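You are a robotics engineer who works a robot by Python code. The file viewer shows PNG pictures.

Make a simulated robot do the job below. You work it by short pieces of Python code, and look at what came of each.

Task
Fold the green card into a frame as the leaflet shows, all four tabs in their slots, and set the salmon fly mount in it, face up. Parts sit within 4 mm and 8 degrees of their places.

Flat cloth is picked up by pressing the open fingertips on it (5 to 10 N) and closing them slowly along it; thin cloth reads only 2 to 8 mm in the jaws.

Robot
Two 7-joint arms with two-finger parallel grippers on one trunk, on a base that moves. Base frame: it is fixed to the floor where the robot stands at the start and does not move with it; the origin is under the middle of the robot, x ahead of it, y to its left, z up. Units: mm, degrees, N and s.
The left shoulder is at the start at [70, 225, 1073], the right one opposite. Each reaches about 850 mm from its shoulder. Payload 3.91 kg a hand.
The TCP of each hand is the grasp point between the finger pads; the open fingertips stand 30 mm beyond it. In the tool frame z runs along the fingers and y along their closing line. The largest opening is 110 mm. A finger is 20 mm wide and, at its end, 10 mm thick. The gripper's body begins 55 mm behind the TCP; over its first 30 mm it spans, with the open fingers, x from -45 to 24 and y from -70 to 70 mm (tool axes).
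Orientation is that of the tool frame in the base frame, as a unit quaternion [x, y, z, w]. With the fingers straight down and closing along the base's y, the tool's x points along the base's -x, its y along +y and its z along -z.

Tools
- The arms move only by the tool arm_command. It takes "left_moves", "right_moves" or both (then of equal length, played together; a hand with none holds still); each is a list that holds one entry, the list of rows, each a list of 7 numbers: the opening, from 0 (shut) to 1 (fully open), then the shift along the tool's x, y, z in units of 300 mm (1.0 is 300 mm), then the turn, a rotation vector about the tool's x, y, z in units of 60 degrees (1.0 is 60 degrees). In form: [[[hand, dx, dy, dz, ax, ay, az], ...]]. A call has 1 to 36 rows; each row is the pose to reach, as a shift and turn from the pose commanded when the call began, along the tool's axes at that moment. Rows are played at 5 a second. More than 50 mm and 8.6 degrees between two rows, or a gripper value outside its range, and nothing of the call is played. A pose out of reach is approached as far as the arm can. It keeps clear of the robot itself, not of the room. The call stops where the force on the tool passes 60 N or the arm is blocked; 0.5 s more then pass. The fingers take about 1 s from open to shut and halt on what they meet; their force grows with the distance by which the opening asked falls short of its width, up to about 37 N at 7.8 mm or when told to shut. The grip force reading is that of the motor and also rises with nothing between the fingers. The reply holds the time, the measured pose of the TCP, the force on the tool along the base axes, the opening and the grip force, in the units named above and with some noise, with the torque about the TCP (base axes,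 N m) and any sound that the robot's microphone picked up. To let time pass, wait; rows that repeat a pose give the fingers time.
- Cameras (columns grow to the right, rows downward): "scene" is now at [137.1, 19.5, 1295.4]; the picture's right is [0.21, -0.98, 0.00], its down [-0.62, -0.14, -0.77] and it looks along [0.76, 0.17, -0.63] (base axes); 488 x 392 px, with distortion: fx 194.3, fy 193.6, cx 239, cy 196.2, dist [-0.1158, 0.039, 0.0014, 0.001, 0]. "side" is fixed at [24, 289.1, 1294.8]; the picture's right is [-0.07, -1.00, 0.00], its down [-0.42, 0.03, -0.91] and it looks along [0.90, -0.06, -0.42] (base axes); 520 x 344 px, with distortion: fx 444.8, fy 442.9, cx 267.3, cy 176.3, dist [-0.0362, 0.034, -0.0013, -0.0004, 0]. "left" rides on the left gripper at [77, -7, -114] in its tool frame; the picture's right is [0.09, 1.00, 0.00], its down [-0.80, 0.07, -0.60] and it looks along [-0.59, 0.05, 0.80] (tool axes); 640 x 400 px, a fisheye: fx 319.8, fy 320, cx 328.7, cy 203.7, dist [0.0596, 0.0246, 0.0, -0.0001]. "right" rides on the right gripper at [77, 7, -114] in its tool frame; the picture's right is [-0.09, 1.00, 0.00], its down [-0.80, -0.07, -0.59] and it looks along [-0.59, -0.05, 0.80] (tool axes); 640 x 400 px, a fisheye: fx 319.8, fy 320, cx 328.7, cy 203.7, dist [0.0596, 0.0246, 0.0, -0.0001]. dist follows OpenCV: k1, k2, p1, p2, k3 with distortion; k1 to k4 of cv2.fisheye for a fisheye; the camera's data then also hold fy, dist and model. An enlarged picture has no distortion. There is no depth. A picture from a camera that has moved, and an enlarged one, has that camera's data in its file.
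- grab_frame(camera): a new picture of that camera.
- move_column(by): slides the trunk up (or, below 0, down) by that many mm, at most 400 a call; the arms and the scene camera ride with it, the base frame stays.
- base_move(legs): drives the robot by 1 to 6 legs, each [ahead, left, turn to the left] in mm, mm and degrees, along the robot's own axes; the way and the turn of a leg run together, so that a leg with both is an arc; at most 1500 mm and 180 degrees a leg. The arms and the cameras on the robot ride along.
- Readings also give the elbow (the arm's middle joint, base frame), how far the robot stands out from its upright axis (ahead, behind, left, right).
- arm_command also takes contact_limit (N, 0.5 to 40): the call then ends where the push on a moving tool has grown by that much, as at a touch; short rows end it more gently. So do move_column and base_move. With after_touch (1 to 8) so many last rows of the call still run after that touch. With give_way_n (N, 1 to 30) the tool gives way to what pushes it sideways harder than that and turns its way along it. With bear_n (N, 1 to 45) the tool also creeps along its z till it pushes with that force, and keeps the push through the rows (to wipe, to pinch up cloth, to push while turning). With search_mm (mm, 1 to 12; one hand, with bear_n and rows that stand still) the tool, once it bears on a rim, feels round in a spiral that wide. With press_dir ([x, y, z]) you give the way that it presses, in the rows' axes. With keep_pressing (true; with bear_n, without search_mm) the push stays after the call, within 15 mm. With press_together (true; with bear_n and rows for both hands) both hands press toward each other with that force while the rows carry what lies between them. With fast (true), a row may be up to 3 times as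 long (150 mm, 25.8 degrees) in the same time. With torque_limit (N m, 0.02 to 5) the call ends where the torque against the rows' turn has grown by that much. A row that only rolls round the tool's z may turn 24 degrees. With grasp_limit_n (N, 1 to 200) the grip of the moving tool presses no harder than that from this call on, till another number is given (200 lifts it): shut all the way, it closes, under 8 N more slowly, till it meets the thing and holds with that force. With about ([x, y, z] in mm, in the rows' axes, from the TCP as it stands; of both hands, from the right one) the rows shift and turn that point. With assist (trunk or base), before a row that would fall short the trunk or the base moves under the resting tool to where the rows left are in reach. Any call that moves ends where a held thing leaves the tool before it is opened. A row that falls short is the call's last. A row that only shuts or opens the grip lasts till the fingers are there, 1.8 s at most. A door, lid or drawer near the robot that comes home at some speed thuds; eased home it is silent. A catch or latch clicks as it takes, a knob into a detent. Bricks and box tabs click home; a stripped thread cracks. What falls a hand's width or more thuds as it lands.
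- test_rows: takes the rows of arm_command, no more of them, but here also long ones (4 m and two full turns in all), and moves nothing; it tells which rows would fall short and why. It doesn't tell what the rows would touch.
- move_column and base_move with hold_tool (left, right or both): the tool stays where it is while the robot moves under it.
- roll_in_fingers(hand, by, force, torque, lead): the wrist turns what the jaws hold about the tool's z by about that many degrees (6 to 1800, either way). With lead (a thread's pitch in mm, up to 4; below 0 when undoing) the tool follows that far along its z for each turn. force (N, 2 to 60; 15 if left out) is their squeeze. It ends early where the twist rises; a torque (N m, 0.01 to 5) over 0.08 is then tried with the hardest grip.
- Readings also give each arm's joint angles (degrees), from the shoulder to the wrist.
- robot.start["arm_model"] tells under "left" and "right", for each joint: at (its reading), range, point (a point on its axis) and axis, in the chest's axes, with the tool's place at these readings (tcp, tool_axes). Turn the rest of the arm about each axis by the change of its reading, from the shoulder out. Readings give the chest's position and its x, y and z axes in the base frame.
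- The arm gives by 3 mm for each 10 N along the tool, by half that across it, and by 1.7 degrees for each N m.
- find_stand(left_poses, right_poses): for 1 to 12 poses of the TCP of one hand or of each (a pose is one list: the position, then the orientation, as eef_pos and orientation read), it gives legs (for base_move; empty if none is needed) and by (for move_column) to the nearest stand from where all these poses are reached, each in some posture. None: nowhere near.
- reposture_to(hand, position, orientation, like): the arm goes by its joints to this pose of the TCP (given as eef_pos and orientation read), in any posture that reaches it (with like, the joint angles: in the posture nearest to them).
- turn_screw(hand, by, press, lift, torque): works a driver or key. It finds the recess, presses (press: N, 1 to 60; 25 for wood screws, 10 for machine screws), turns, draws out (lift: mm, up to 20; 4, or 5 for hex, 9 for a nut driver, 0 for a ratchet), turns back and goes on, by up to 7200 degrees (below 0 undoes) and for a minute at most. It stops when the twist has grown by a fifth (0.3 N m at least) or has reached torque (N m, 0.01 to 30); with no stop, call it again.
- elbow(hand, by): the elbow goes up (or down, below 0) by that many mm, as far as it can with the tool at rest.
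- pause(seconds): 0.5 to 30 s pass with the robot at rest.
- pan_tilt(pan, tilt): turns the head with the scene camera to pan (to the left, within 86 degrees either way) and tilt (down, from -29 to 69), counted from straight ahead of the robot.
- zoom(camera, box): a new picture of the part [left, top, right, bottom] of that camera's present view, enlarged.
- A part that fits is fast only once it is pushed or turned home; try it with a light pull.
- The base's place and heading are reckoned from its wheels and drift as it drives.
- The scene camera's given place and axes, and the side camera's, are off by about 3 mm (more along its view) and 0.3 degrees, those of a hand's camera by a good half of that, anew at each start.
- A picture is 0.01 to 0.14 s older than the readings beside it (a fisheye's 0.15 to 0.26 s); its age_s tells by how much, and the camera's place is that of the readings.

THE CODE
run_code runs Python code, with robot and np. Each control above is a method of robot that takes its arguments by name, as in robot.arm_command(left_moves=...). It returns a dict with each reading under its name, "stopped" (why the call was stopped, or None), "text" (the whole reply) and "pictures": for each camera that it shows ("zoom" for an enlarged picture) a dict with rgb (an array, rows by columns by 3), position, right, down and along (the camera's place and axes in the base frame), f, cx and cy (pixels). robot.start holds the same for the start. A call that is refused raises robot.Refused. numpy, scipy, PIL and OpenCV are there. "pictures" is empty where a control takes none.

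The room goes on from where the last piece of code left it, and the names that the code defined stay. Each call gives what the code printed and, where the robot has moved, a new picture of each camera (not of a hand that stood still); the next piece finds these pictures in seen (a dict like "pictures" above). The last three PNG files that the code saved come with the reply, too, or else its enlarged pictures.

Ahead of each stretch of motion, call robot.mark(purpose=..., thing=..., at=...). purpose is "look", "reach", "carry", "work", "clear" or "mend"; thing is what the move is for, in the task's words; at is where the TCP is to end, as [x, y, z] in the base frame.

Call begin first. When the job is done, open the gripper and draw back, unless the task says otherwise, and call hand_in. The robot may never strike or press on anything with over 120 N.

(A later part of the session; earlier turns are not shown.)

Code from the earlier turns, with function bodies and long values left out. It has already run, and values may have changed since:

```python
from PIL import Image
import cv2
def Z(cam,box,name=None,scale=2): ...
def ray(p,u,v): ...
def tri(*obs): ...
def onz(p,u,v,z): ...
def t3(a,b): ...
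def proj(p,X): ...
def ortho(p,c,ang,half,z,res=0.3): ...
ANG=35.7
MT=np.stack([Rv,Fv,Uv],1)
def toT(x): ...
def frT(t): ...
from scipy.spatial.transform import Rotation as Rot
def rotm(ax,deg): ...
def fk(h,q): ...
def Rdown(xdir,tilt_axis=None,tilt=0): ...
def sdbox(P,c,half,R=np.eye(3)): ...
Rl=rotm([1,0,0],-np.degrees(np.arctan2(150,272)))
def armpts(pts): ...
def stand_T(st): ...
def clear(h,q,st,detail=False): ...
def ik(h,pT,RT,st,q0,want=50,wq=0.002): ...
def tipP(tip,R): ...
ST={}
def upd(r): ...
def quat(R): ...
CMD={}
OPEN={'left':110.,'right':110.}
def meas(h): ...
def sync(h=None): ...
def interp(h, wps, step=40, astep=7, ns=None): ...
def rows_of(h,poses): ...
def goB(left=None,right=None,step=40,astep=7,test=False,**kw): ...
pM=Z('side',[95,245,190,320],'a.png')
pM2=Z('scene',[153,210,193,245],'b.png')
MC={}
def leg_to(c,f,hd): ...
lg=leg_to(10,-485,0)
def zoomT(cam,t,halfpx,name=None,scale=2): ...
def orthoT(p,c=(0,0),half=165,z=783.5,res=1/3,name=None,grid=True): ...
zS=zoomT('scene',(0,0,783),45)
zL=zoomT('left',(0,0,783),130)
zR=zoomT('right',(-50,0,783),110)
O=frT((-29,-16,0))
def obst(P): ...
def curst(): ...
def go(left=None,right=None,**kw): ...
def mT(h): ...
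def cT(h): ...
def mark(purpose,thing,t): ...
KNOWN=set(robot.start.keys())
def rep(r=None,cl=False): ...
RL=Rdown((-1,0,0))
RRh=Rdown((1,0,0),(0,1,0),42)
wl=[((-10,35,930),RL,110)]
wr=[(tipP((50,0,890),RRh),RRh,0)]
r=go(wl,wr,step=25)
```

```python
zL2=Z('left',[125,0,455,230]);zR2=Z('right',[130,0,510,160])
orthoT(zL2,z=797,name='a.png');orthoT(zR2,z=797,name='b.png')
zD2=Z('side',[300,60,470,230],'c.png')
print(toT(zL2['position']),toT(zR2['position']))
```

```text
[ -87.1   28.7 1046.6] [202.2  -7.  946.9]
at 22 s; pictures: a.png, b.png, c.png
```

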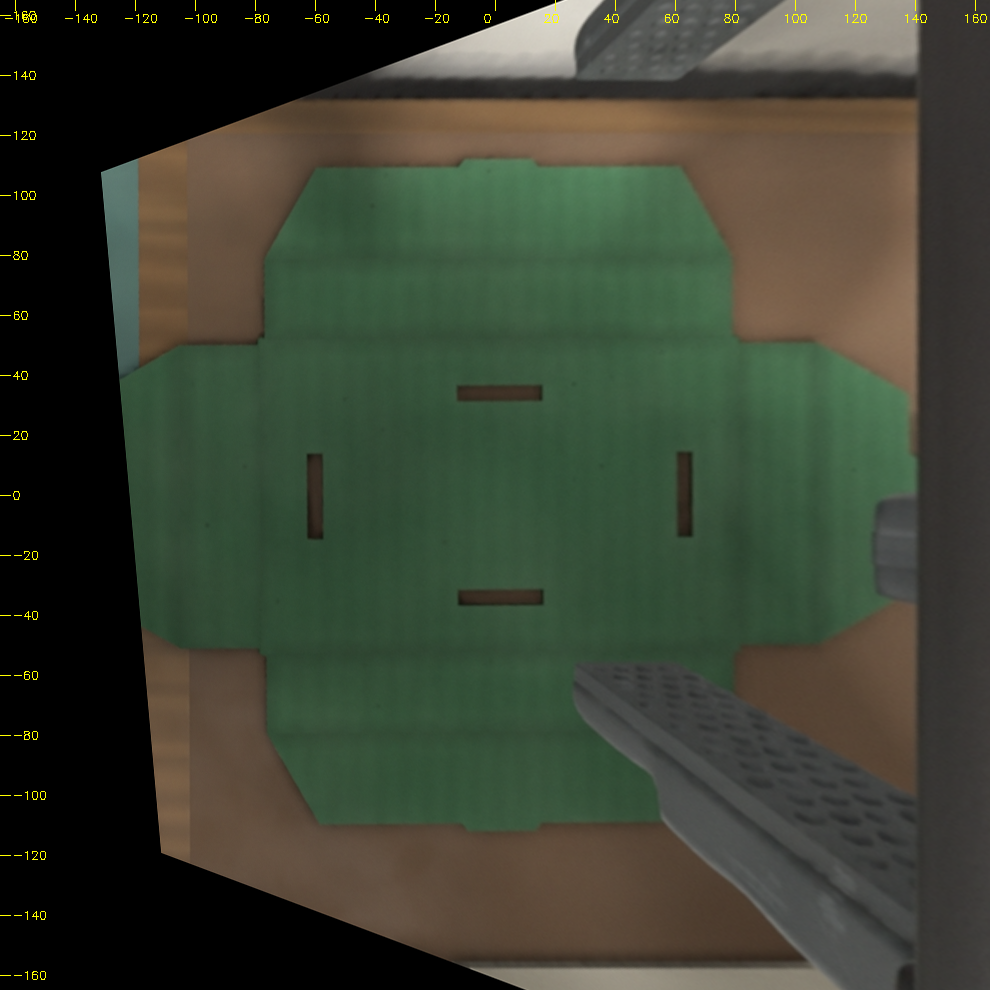

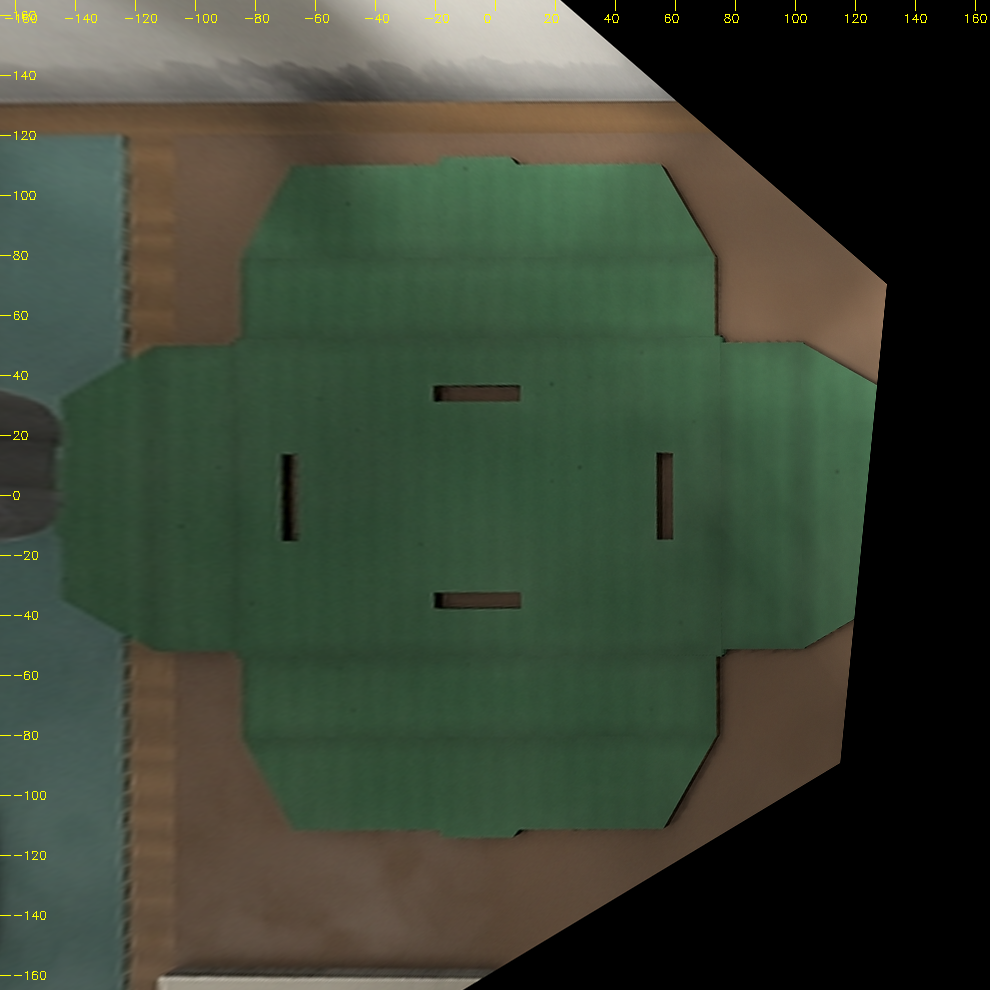

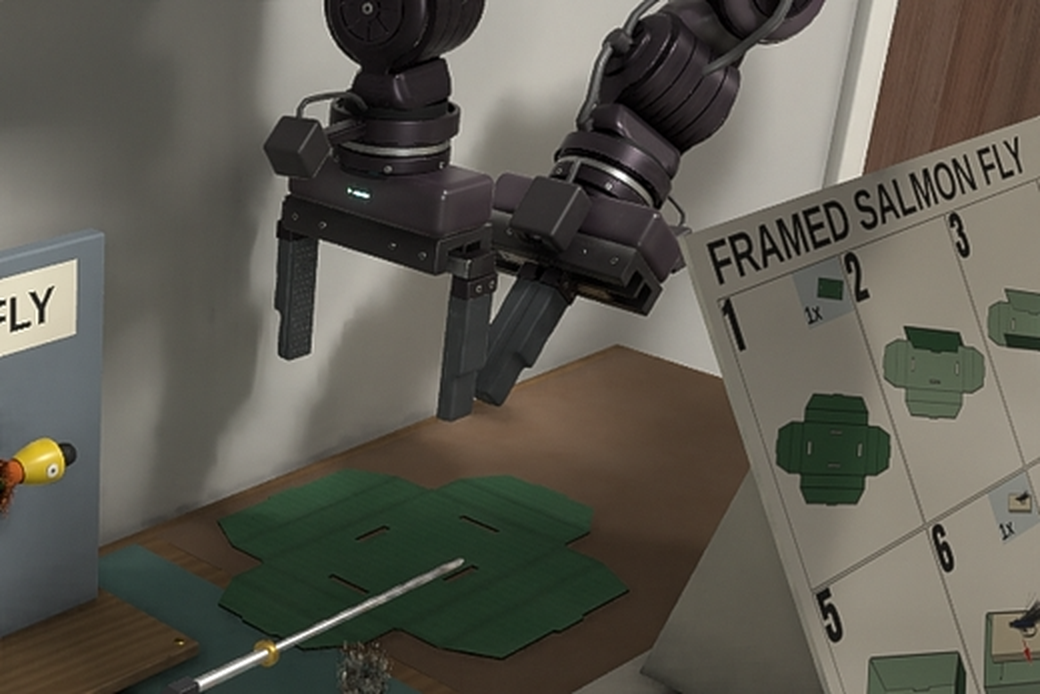

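```python
RLf=rotm((1,0,0),-1.25)@RL
mark('reach','green card',tipP((36,0,806),RRh))
r=go([((0,59.5,843),RLf,110)],[(tipP((36,0,816),RRh),RRh,0)],step=15);rep(r,True)
r=go(right=[(tipP((36,0,798),RRh),RRh,0)],step=1.5,contact_limit=5);rep(r,True)
p,R=mT('right');print('low edge',p+R@[10,0,30])
```

```text
t 23.5 stopped: None []
  left tcp [ -1.3  59.9 843.6] err [-1.3  0.4  0.6] rot err [0.3 0.3 0. ] F [-0.5  0.2  0. ] open 110.1 grip 0.1
      [90.9, 3.9, -126.9, 70.8, -55.3, 12.8, 70.1] {'leaf': 153, 'wedge': 195, 'pat': 143, 'wall': 26, 'vise': 214, 'recipe': 435, 'tuft': 236}
  right tcp [ 53.6   1.1 838.2] err [-2.4  1.1 -0.1] rot err [-0.1 -0.  -0.1] F [ 0.1 -0.7  0.2] open 0.2 grip 26.1
      [80.7, 34.6, -123.4, 92.3, -16.3, 13.9, 58.5] {'leaf': 88, 'wedge': 115, 'pat': 298, 'wall': 88, 'vise': 432, 'recipe': 714, 'tuft': 318}
t 25.7 stopped: stopped in row 8 (right hand): the force on the tool changed by as much as was asked; the commanded pose now lies on the row's line, as far along as the tool got ["stopped in row 8 (right hand): the force on the tool changed by as much as was asked; the commanded pose now lies on the row's line, as far along as the tool got"]
  left tcp [ -2.4  59.6 842.5] err [-2.4  0.1 -0.5] rot err [0.3 0.3 0. ] F [ 0.  -1.4  0.6] open 110.1 grip 0.0
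      [90.8, 3.9, -126.9, 70.7, -55.2, 12.8, 70.1] {'leaf': 153, 'wedge': 193, 'pat': 144, 'wall': 27, 'vise': 214, 'recipe': 436, 'tuft': 236}
  right tcp [ 54.5   0.6 831.3] err [0. 0. 0.] rot err [0. 0. 0.] F [-0.  -0.6 -0.3] open 0.2 grip 25.9
      [79.7, 34.2, -123.2, 91.2, -15.9, 14.0, 58.0] {'leaf': 85, 'wedge': 112, 'pat': 298, 'wall': 89, 'vise': 432, 'recipe': 715, 'tuft': 317}
low edge [ 41.9   0.6 802.3]
at 26 s; pictures: scene, right, left, side
```

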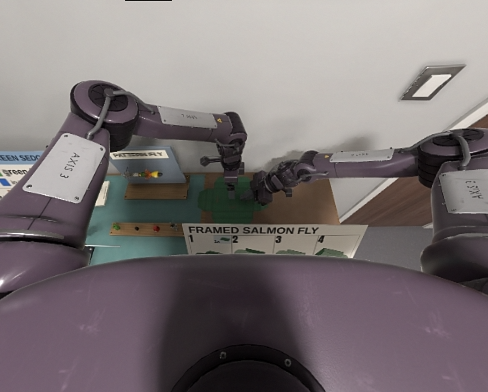

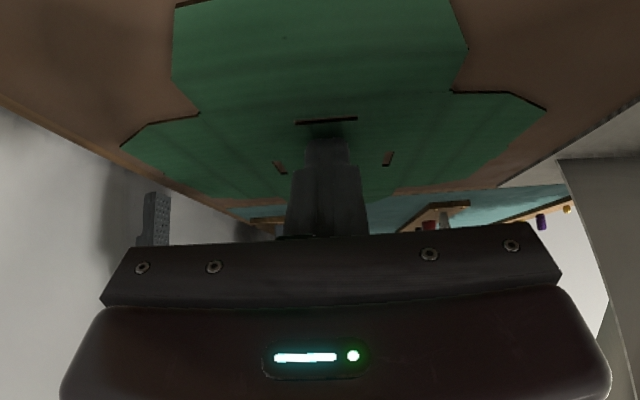

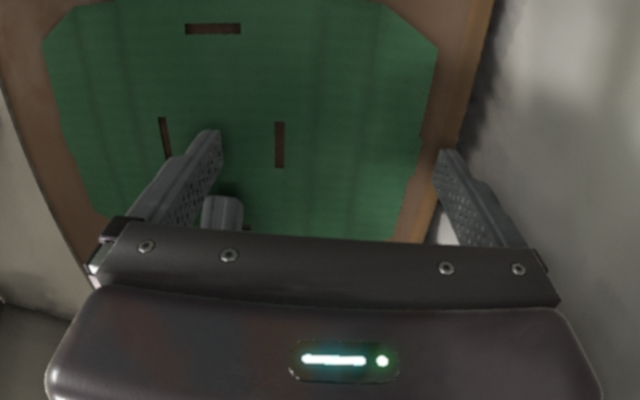

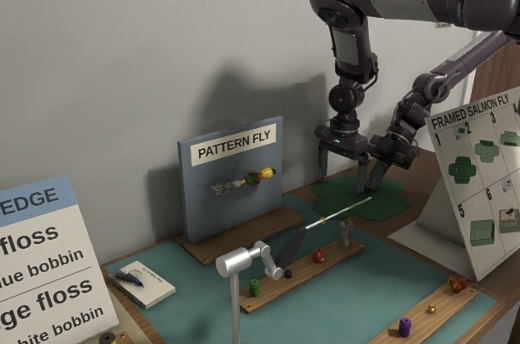

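```python
def hold(h,N=16,n=5):
    p,R=CMD[h];d=R.T@np.array([0,0,-1.])
    r=upd(robot.arm_command(**{h+'_moves':[[[OPEN[h]/110,0,0,0,0,0,0]]*n]},bear_n=N,press_dir=[float(a) for a in d],keep_pressing=True));sync(h);return r
mark('work','green card',mT('right')[0])
r=hold('right');rep(r);p,R=mT('right');print('low edge',p+R@[10,0,30])
mark('reach','green card, far long side',(0,59.5,830))
r=go([((1.5,59.5,833,),rotm((1,0,0),-1.6)@RL,110)],step=4);rep(r)
def edge(h,side,back=0):
    p,R=mT(h);return p+R@[0,side*(ST[h+'_opening']/2+back),30]
print(edge('left',1),edge('left',1,10),edge('left',-1))
zL3=Z('left',[385,110,505,190],'a.png');zR3=Z('right',[100,150,220,230],'b.png');zD3=Z('side',[295,145,385,205],'c.png')
```

```text
t 26.8 stopped: None ['left_mean force: [-0.14, -0.01, -0.01]', 'right_mean force: [-0.07, -3.19, 13.88]', 'right_still pressing with: 16']
  left tcp [ -0.4  58.4 842.5] err [-0.4 -1.1 -0.5] rot err [0.3 0.3 0. ] F [ 0.  -0.5 -0.2] open 110.1 grip 0.0
  right tcp [ 54.7  -0.8 829.9] err [0. 0. 0.] rot err [0. 0. 0.] F [ 2.  -1.3 16.7] open 0.2 grip 25.6
low edge [ 41.8  -0.8 801.1]
t 27.8 stopped: None ['right_still pressing with: 16']
  left tcp [ -1.1  60.1 832.7] err [-2.6  0.6 -0.3] rot err [0.1 0.1 0. ] F [-0.2 -0.7  0.4] open 110.1 grip 0.1
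  right tcp [ 54.7  -0.8 829.9] err [0. 0. 0.] rot err [0. 0. 0.] F [ 2.5 -2.8 16.6] open 0.2 grip 26.2
[ -1.3 114.3 801.3] [ -1.3 124.3 801. ] [ -1.2   4.3 804.1]
at 28 s; pictures: scene, left, side, a.png, b.png, c.png
```

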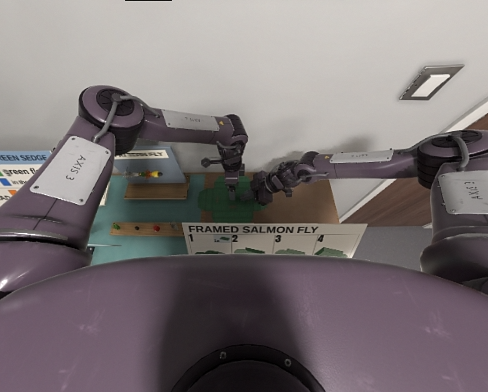

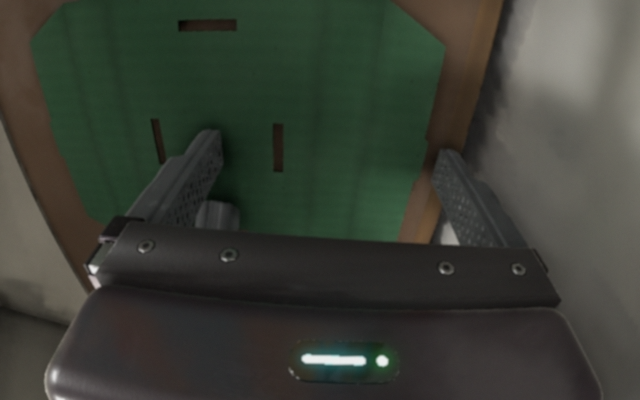

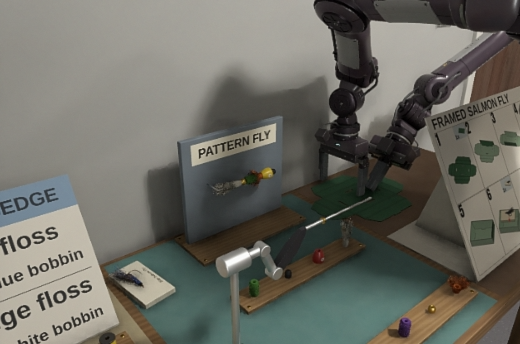

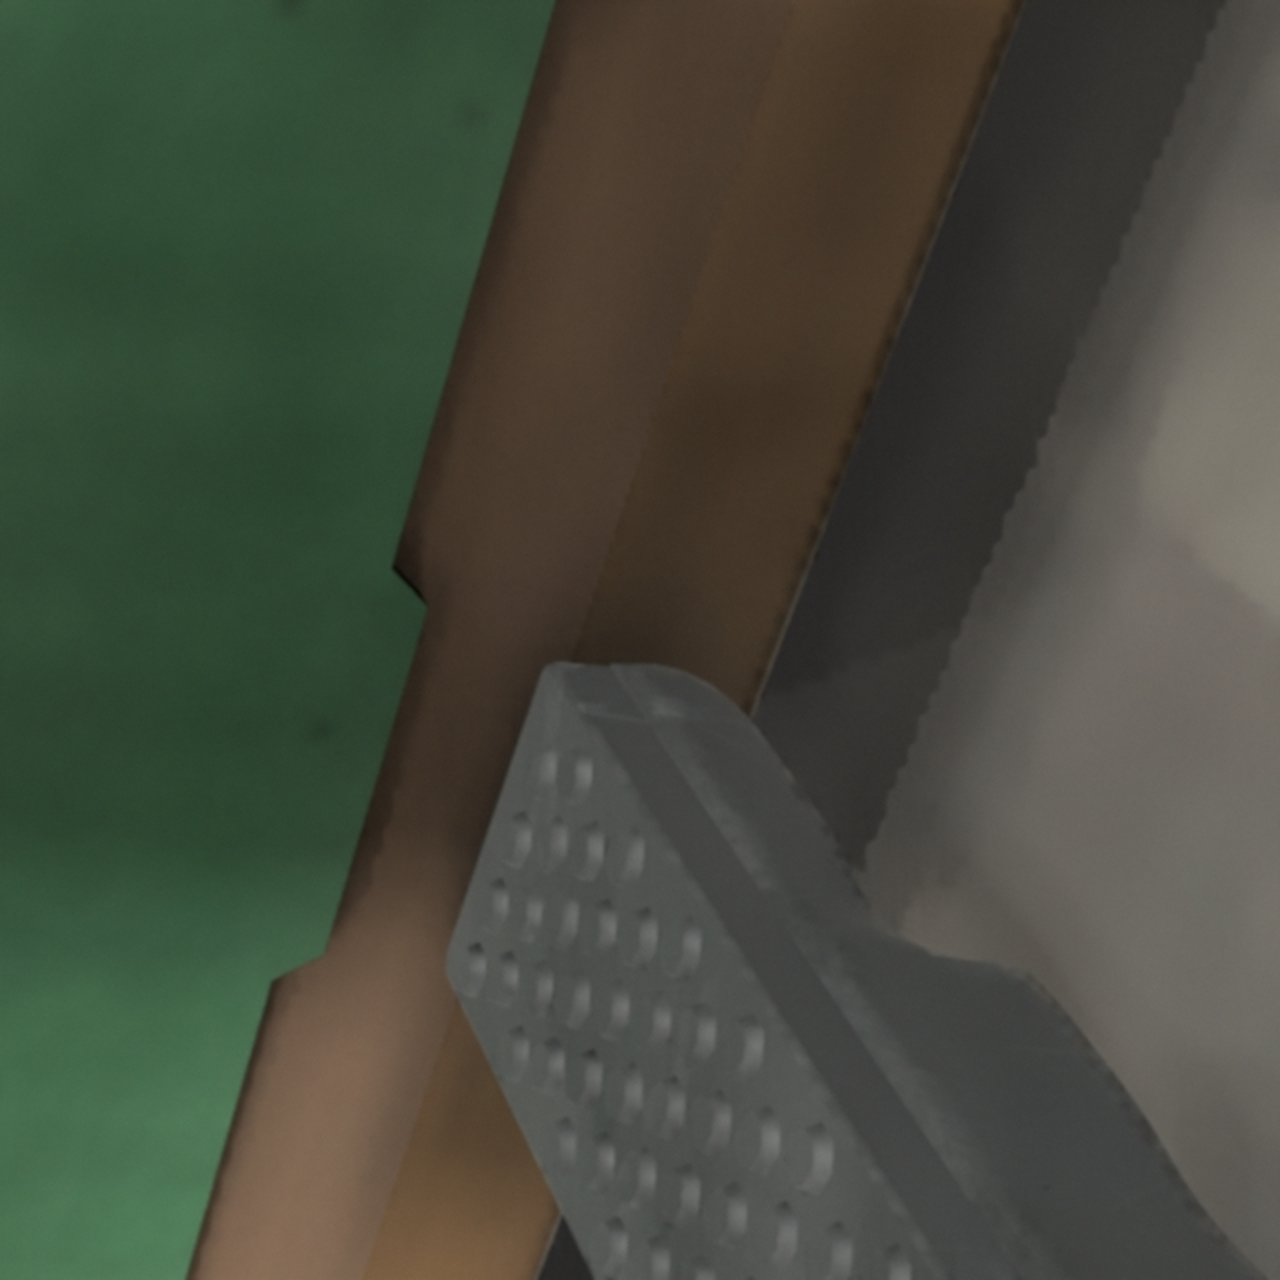

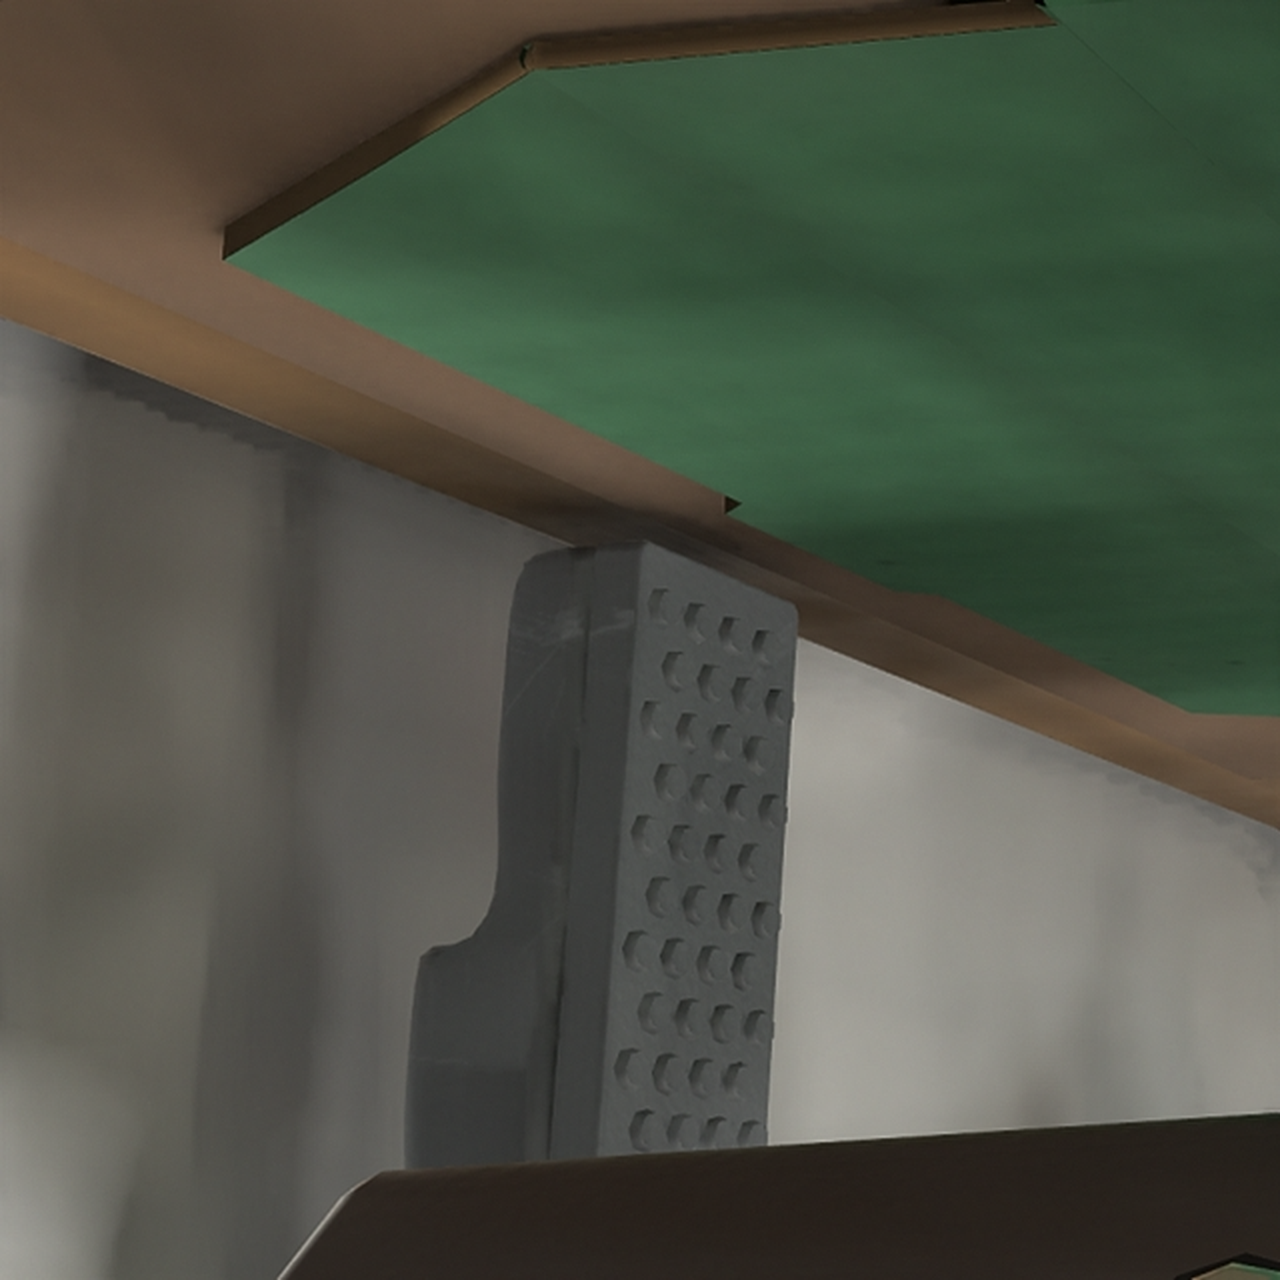

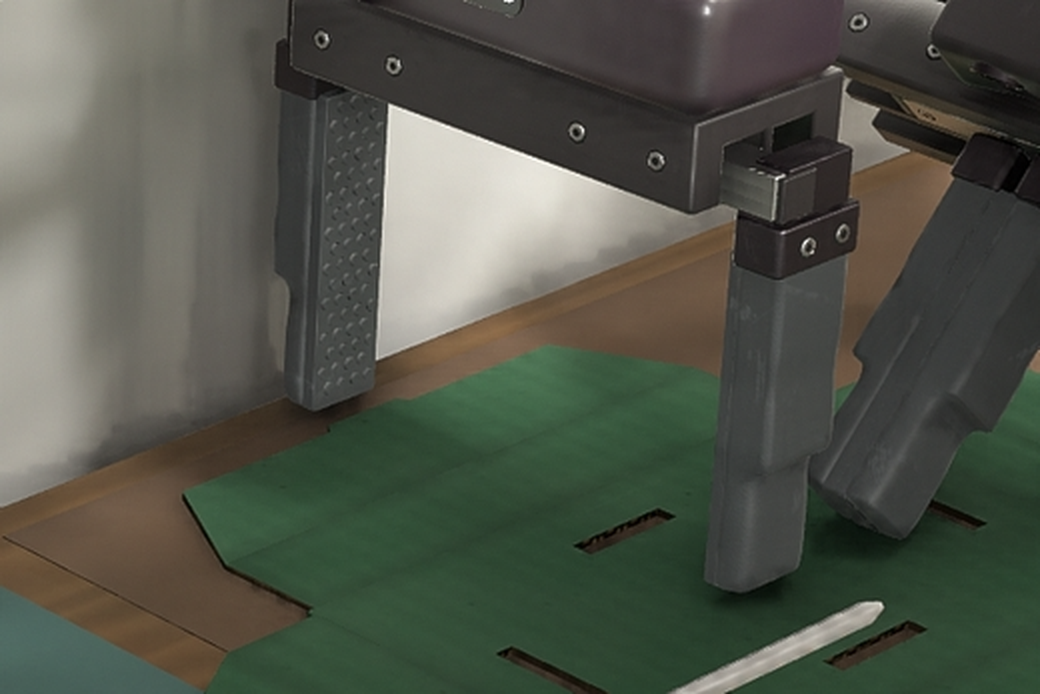

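```python
RLf=rotm((1,0,0),-1.6)@RL
def online(h,p0,p1,R):
    # after a touch the commanded pose lies on the row's line
    p0=np.array(p0,float);p1=np.array(p1,float);d=(p1-p0)/np.linalg.norm(p1-p0)
    p=p0+d*((mT(h)[0]-p0)@d);CMD[h]=(frT(p),MT@R);return p
for i in range(4):
    g=robot.grab_frame(camera='left');print(toT(g['pictures']['left']['position']),list(g.keys()))
r=go([((1.5,59.5,826),RLf,110)],step=0.7,contact_limit=2.0);rep(r)
print(online('left',(1.5,59.5,833),(1.5,59.5,826),RLf))
print(edge('left',1),edge('left',1,10),edge('left',-1))
g=robot.grab_frame(camera='left');print(toT(g['pictures']['left']['position']))
zR3=Z('right',[110,160,200,220],'b.png',1.5);zD3=Z('side',[295,145,385,205],'c.png',1.5)
```

```text
[-75.3  55.1 948.8] ['stopped', 'text', 'taken', 'pictures']
[-75.3  55.1 948.8] ['stopped', 'text', 'taken', 'pictures']
[-75.3  55.1 948.8] ['stopped', 'text', 'taken', 'pictures']
[-75.3  55.1 948.8] ['stopped', 'text', 'taken', 'pictures']
t 29.4 stopped: stopped in row 5 (left hand): the force on the tool changed by as much as was asked; the commanded pose now lies on the row's line, as far along as the tool got ['right_still pressing with: 16', "stopped in row 5 (left hand): the force on the tool changed by as much as was asked; the commanded pose now lies on the row's line, as far along as the tool got"]
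  left tcp [  0.6  58.8 832.1] err [0. 0. 0.] rot err [0. 0. 0.] F [-0.6 -0.5  0.7] open 110.1 grip 0.0
  right tcp [ 54.7  -0.8 829.9] err [0. 0. 0.] rot err [0. 0. 0.] F [ 2.6 -2.1 15.9] open 0.2 grip 26.2
[  1.5  59.5 832.1]
[  0.4 113.2 800.9] [  0.4 123.2 800.7] [  0.5   3.1 803.3]
[-75.6  54.7 947.1]
at 29 s; pictures: scene, side, b.png, c.png
```

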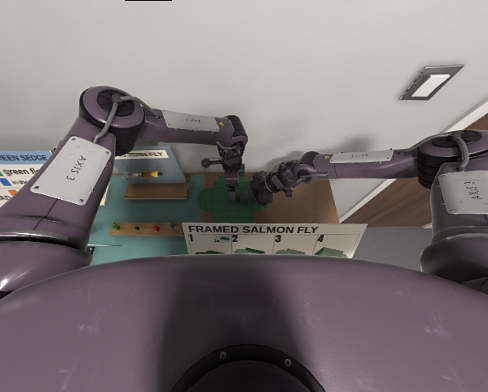

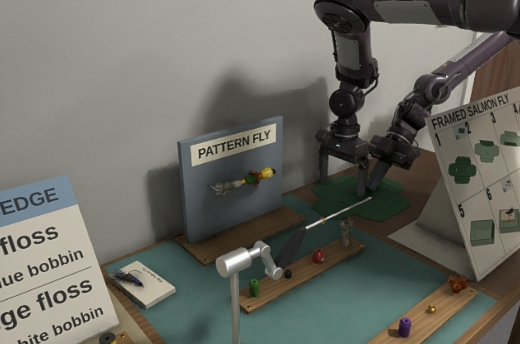

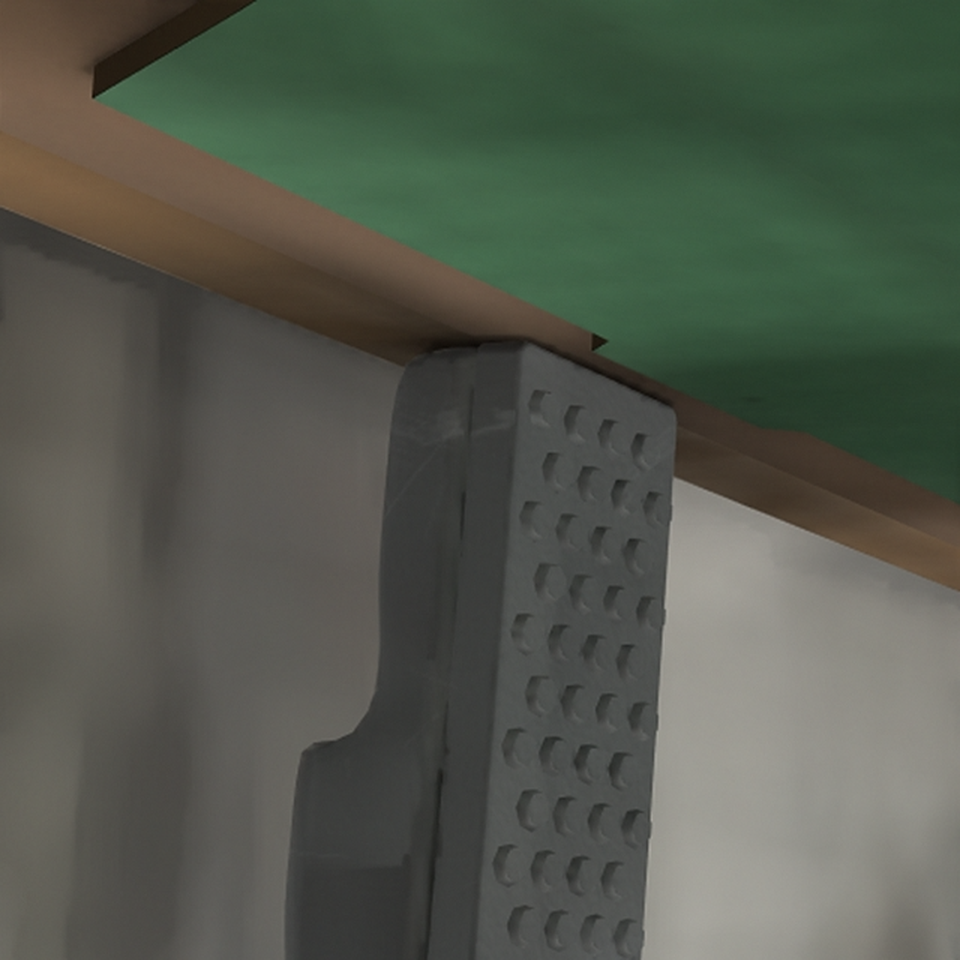

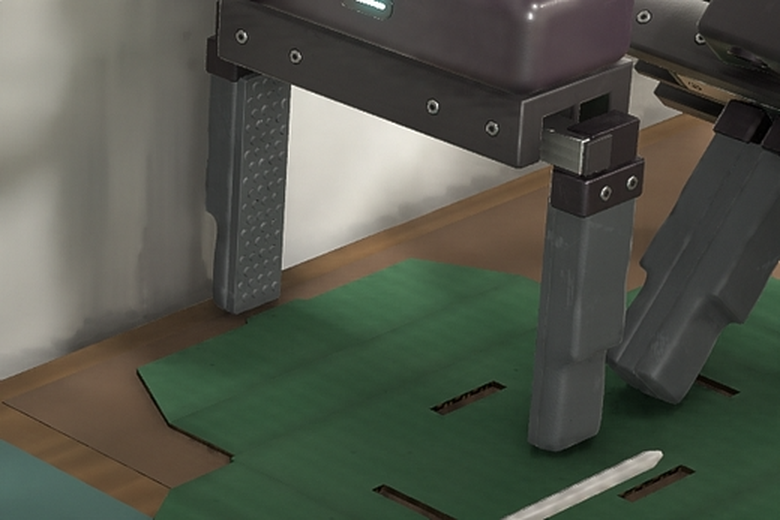

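```python
def campose(h):
    p=robot.grab_frame(camera=h)['pictures'][h]
    return toT(p['position']),MT.T@Rot.from_matrix(np.stack([p['right'],p['down'],p['along']],1)).as_matrix()
CAL={}
Rc=MT.T@Rot.from_matrix(np.stack([zL3['right'],zL3['down'],zL3['along']],1)).as_matrix()
pc,Rc=campose('left')
Rt=rotm((1,0,0),-1.4)@RL
CAL['left']=(Rc.T@(np.array([1.5,59.5,833])-np.array([-75.3,55.1,948.8])),Rc.T@Rt)
pc,Rc=campose('right');p,R=mT('right');CAL['right']=(Rc.T@(np.array([55.5,0,830.3])-pc),Rc.T@R)
def true(h):
    pc,Rc=campose(h);return pc+Rc@CAL[h][0],Rc@CAL[h][1]
def tedge(h,side,back=0):
    p,R=true(h);return p+R@[0,side*(ST[h+'_opening']/2+back),30]
def rep(r=None,cl=False):
    if r is not None:
        ex=[l for l in r['text'].split('\n') if l.split(':')[0] not in KNOWN and 'allow a turn' not in l and 'mean force' not in l and 'mean torque' not in l]
        print('t',r.get('time'),ex)
    for h in('left','right'):
        p,R=true(h);pc,Rc=cT(h);F=r.get(h+'_mean force') if r else None
        print(' ',h,'tcp',p,'err',p-pc,'rot',np.degrees(Rot.from_matrix(R@Rc.T).as_rotvec()),'F',np.array(ST[h+'_ft_force'])@MT,'Fm',None if F is None else np.array(F)@MT,'open',ST[h+'_opening'],'grip',ST[h+'_finger_force'])
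        if cl: print('     ',ST[h+'_joint angles'],clear(h,ST[h+'_joint angles'],curst(),True))
print(true('left')[0])
CMD['left']=(frT((1.5,59.5,true('left')[0][2])),MT@RLf)
z=cT('left')[0][2]-0.2
mark('work','green card, far long side',(1.5,55.5,z))
r=go([((1.5,55.5,z),RLf,110)],step=1.4);rep(r);print(tedge('left',1))
def prof(cam,box,name='b.png',scale=1.5):
    p=Z(cam,box);im=Image.fromarray(p['rgb'][::-1,::-1]);im.resize((int(im.width*scale),int(im.height*scale)),Image.LANCZOS).save(name);return p
prof('right',[110,160,200,220])
```

```text
[  1.2  59.1 831.3]
t 30.2 ['right_still pressing with: 16']
  left tcp [  0.4  55.1 830.1] err [-1.1 -0.4 -1. ] rot [ 0.   0.2 -0.1] F [ 0.6 -0.4 -0.4] Fm None open 110.1 grip 0.0
  right tcp [ 55.4   0.1 830.3] err [0.7 0.8 0.4] rot [ 0. -0.  0.] F [ 3.7 -1.8 16.3] Fm None open 0.2 grip 26.4
[  0.4 109.3 798.6]
at 30 s; pictures: scene, left, side, b.png
```

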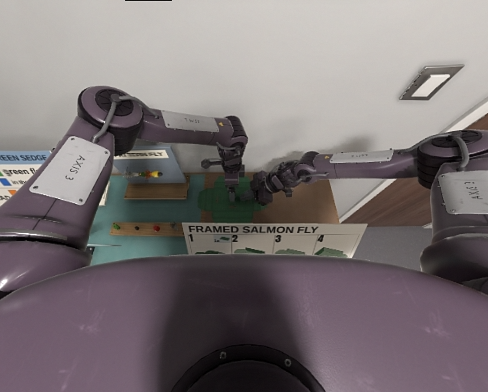

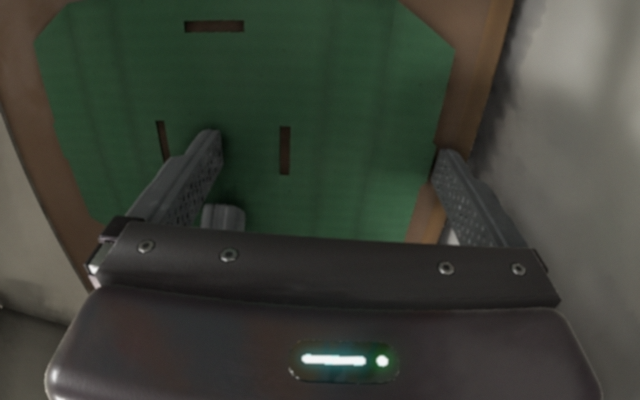

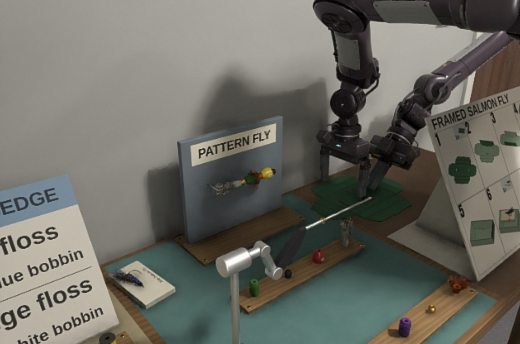

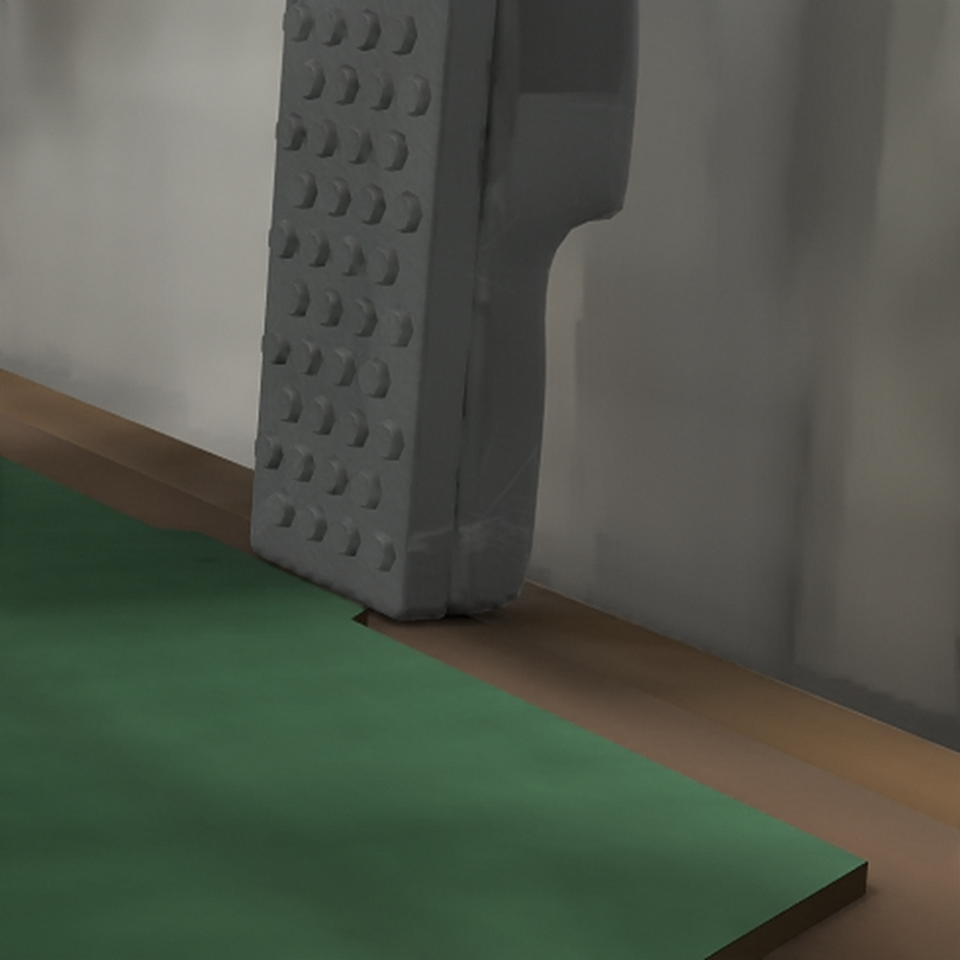

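```python
def rel(h,d,R=None,o=None,**kw):
    p,R0=cT(h);w=[(p+np.array(d,float),R0 if R is None else R,OPEN[h] if o is None else o)]
    return go(**{h:w},**kw)
r=rel('left',(0,-1.5,-0.4));rep(r);print(tedge('left',1))
prof('right',[110,160,200,220]);zL3=Z('left',[390,120,490,190],'a.png',1.5)
```

```text
t 30.5 ['right_still pressing with: 16']
  left tcp [  1.2  54.6 830.6] err [-0.3  0.6 -0.1] rot [ 0.   0.1 -0. ] F [-0.3  1.3  1. ] Fm None open 110.1 grip 0.0
  right tcp [ 55.4   0.1 830.3] err [0.7 0.8 0.4] rot [ 0. -0. -0.] F [ 2.4 -2.2 16.1] Fm None open 0.2 grip 25.5
[  1.1 108.8 799.1]
at 31 s; pictures: scene, side, b.png, a.png
```

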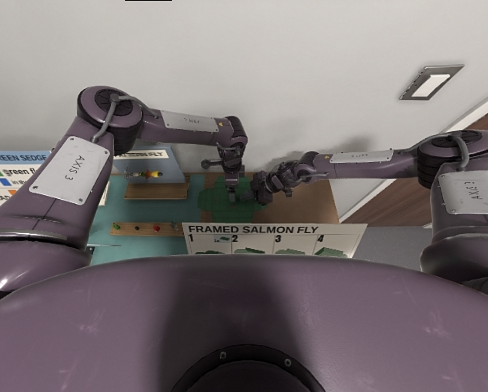

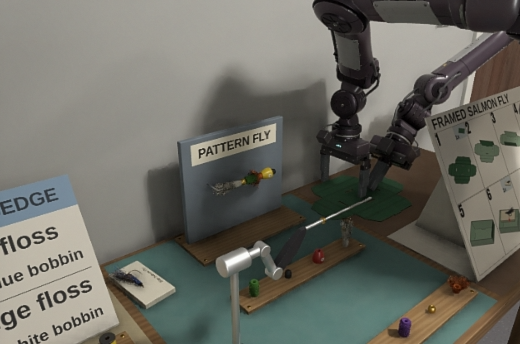

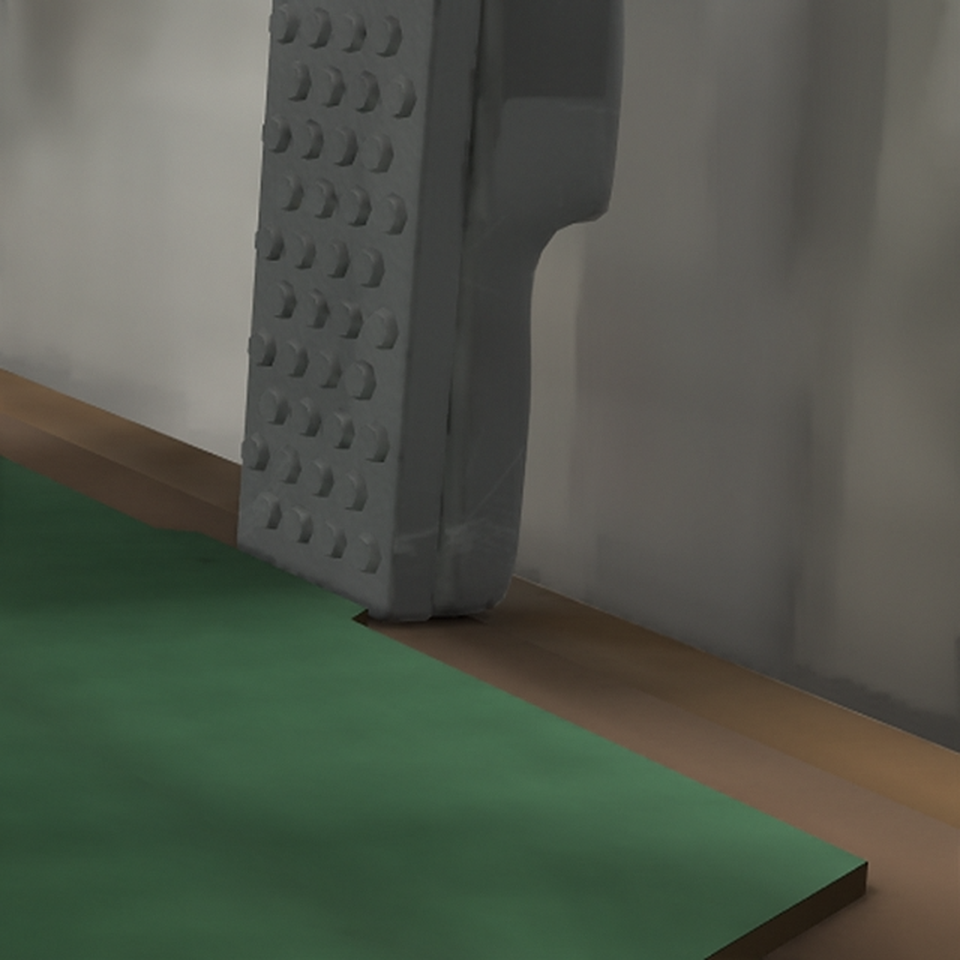

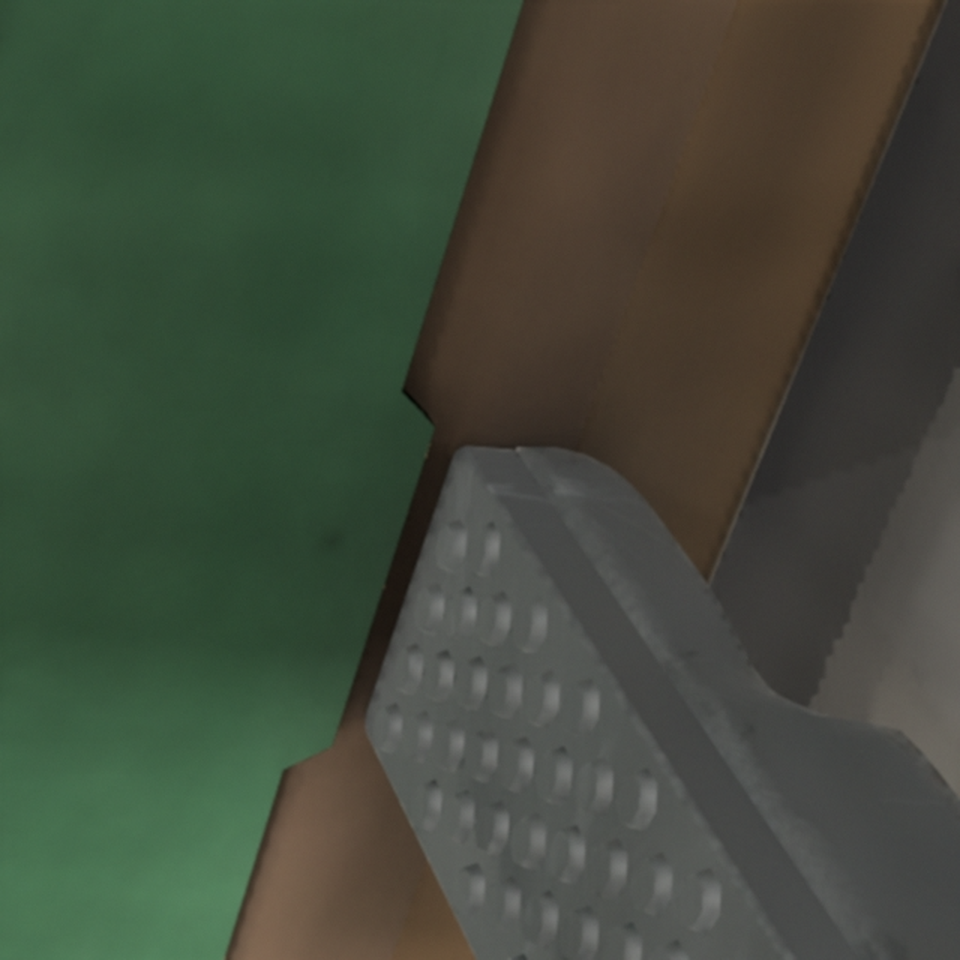

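```python
r=rel('left',(0,-1.7,-0.1));rep(r);print(cT('left')[0],ST['left_ft_torque'])
prof('right',[110,160,200,220]);zL3=Z('left',[390,120,490,190],'a.png',1.5)
```

```text
t 31.0 ['right_still pressing with: 16']
  left tcp [  1.4  53.2 831.3] err [-0.1  0.9  0.7] rot [ 0.2  0.1 -0. ] F [-0.3  3.   0.8] Fm None open 110.1 grip 0.0
  right tcp [ 55.4   0.  830.2] err [0.7 0.8 0.3] rot [-0.  0.  0.] F [ 3.3 -2.  16.3] Fm None open 0.2 grip 26.0
[  1.5  52.3 830.6] [0.04, -0.05, 0.04]
at 31 s; pictures: scene, side, b.png, a.png
```

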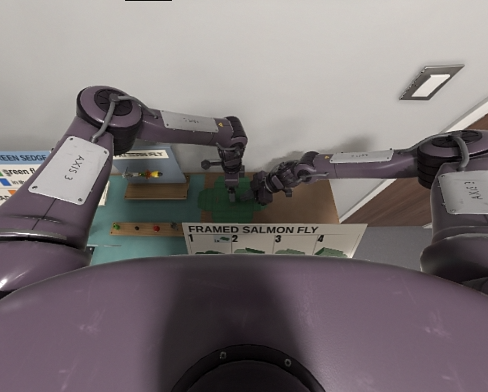

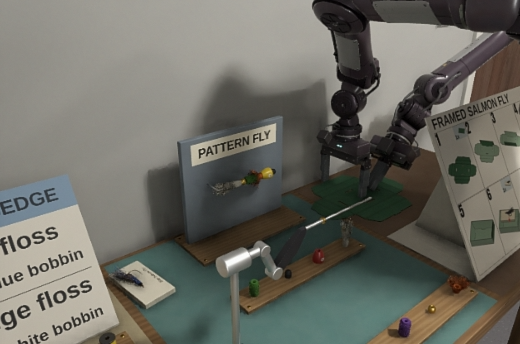

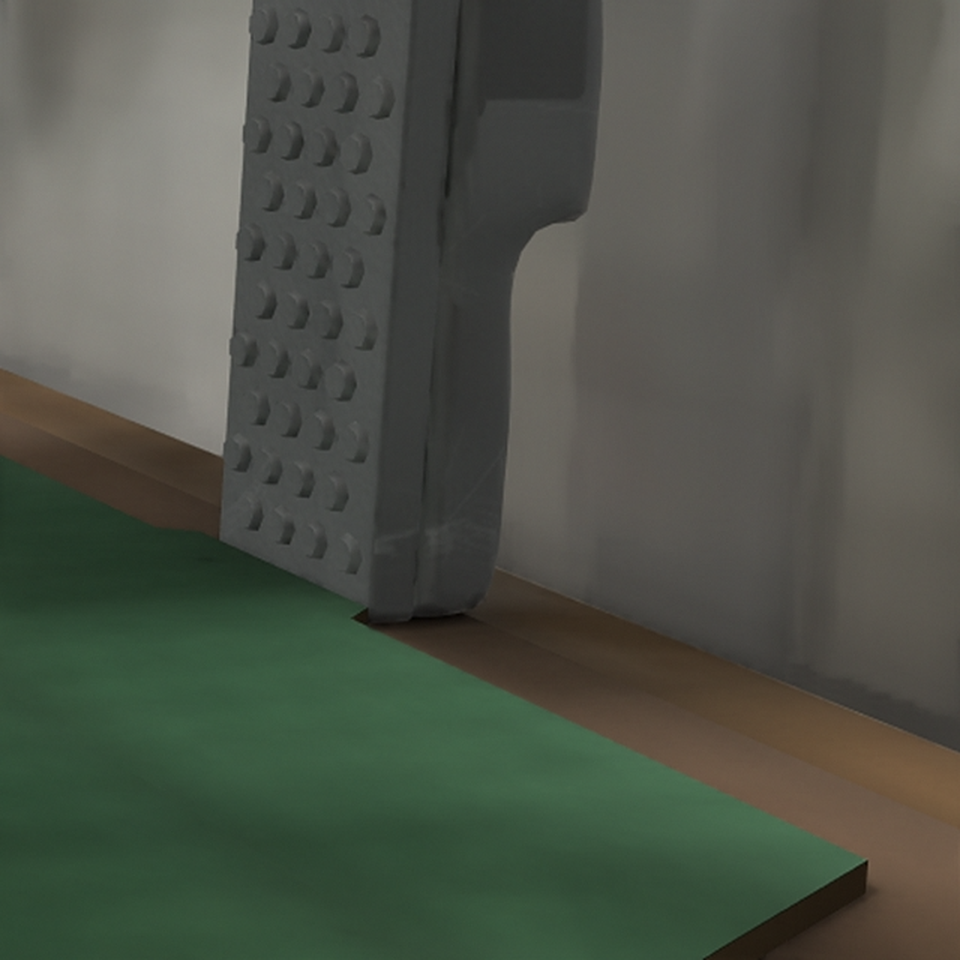

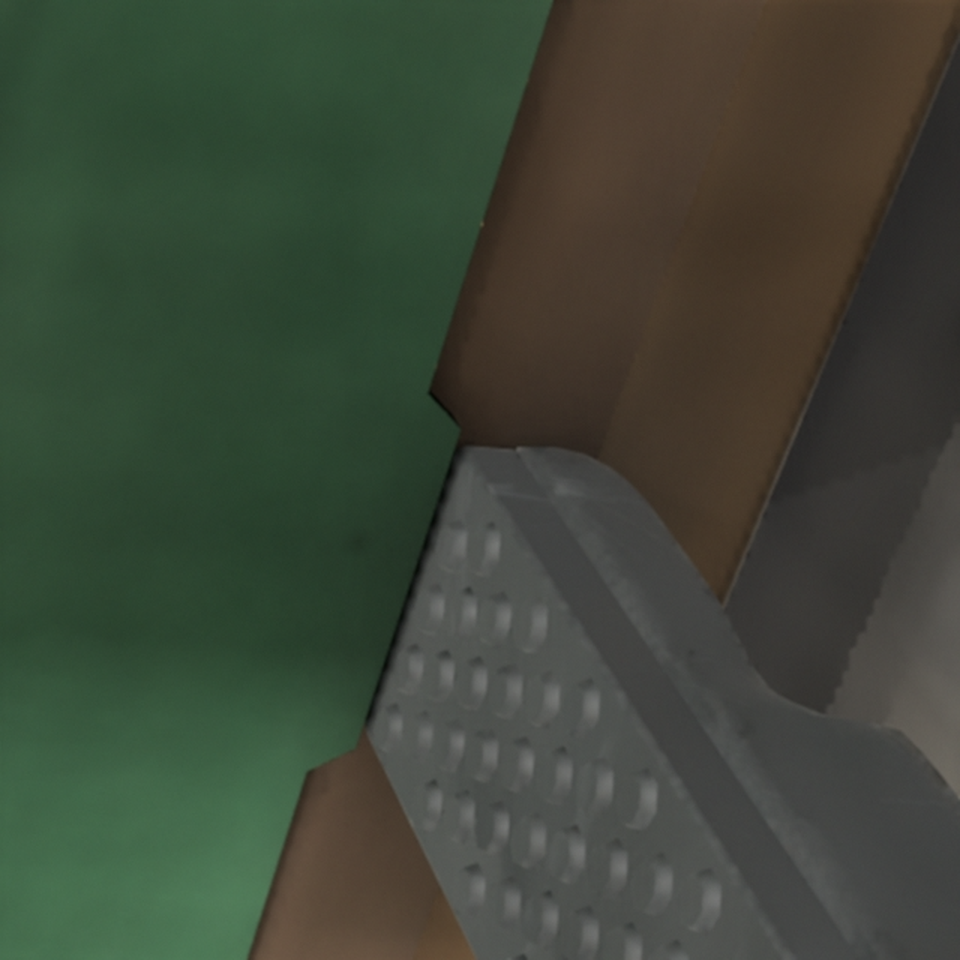

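```python
p0=cT('left')[0]+[0,-0.6,0];Lr=32.0
def arc(b): 
    b=np.radians(b);return p0+np.array([0,Lr*(np.cos(b)-1),Lr*np.sin(b)+0.3*(b>0)])
mark('work','green card, far long side',arc(20))
r=go([(arc(b),RLf,110) for b in (0,3,7,11,15,20)]);rep(r);print(cT('left')[0],ST['left_ft_torque'])
prof('right',[90,100,290,240])
```

```text
t 32.6 ['right_still pressing with: 16']
  left tcp [  2.3  51.  841. ] err [ 0.8  1.2 -0.8] rot [0.  0.1 0.1] F [-0.1  0.3 -0.5] Fm None open 110.1 grip 0.0
  right tcp [ 55.4  -0.1 830.3] err [0.6 0.7 0.4] rot [0. 0. 0.] F [ 3.2 -1.1 16.2] Fm None open 0.2 grip 26.7
[  1.5  49.8 841.8] [0.0, 0.03, -0.02]
at 33 s; pictures: scene, left, side, b.png
```

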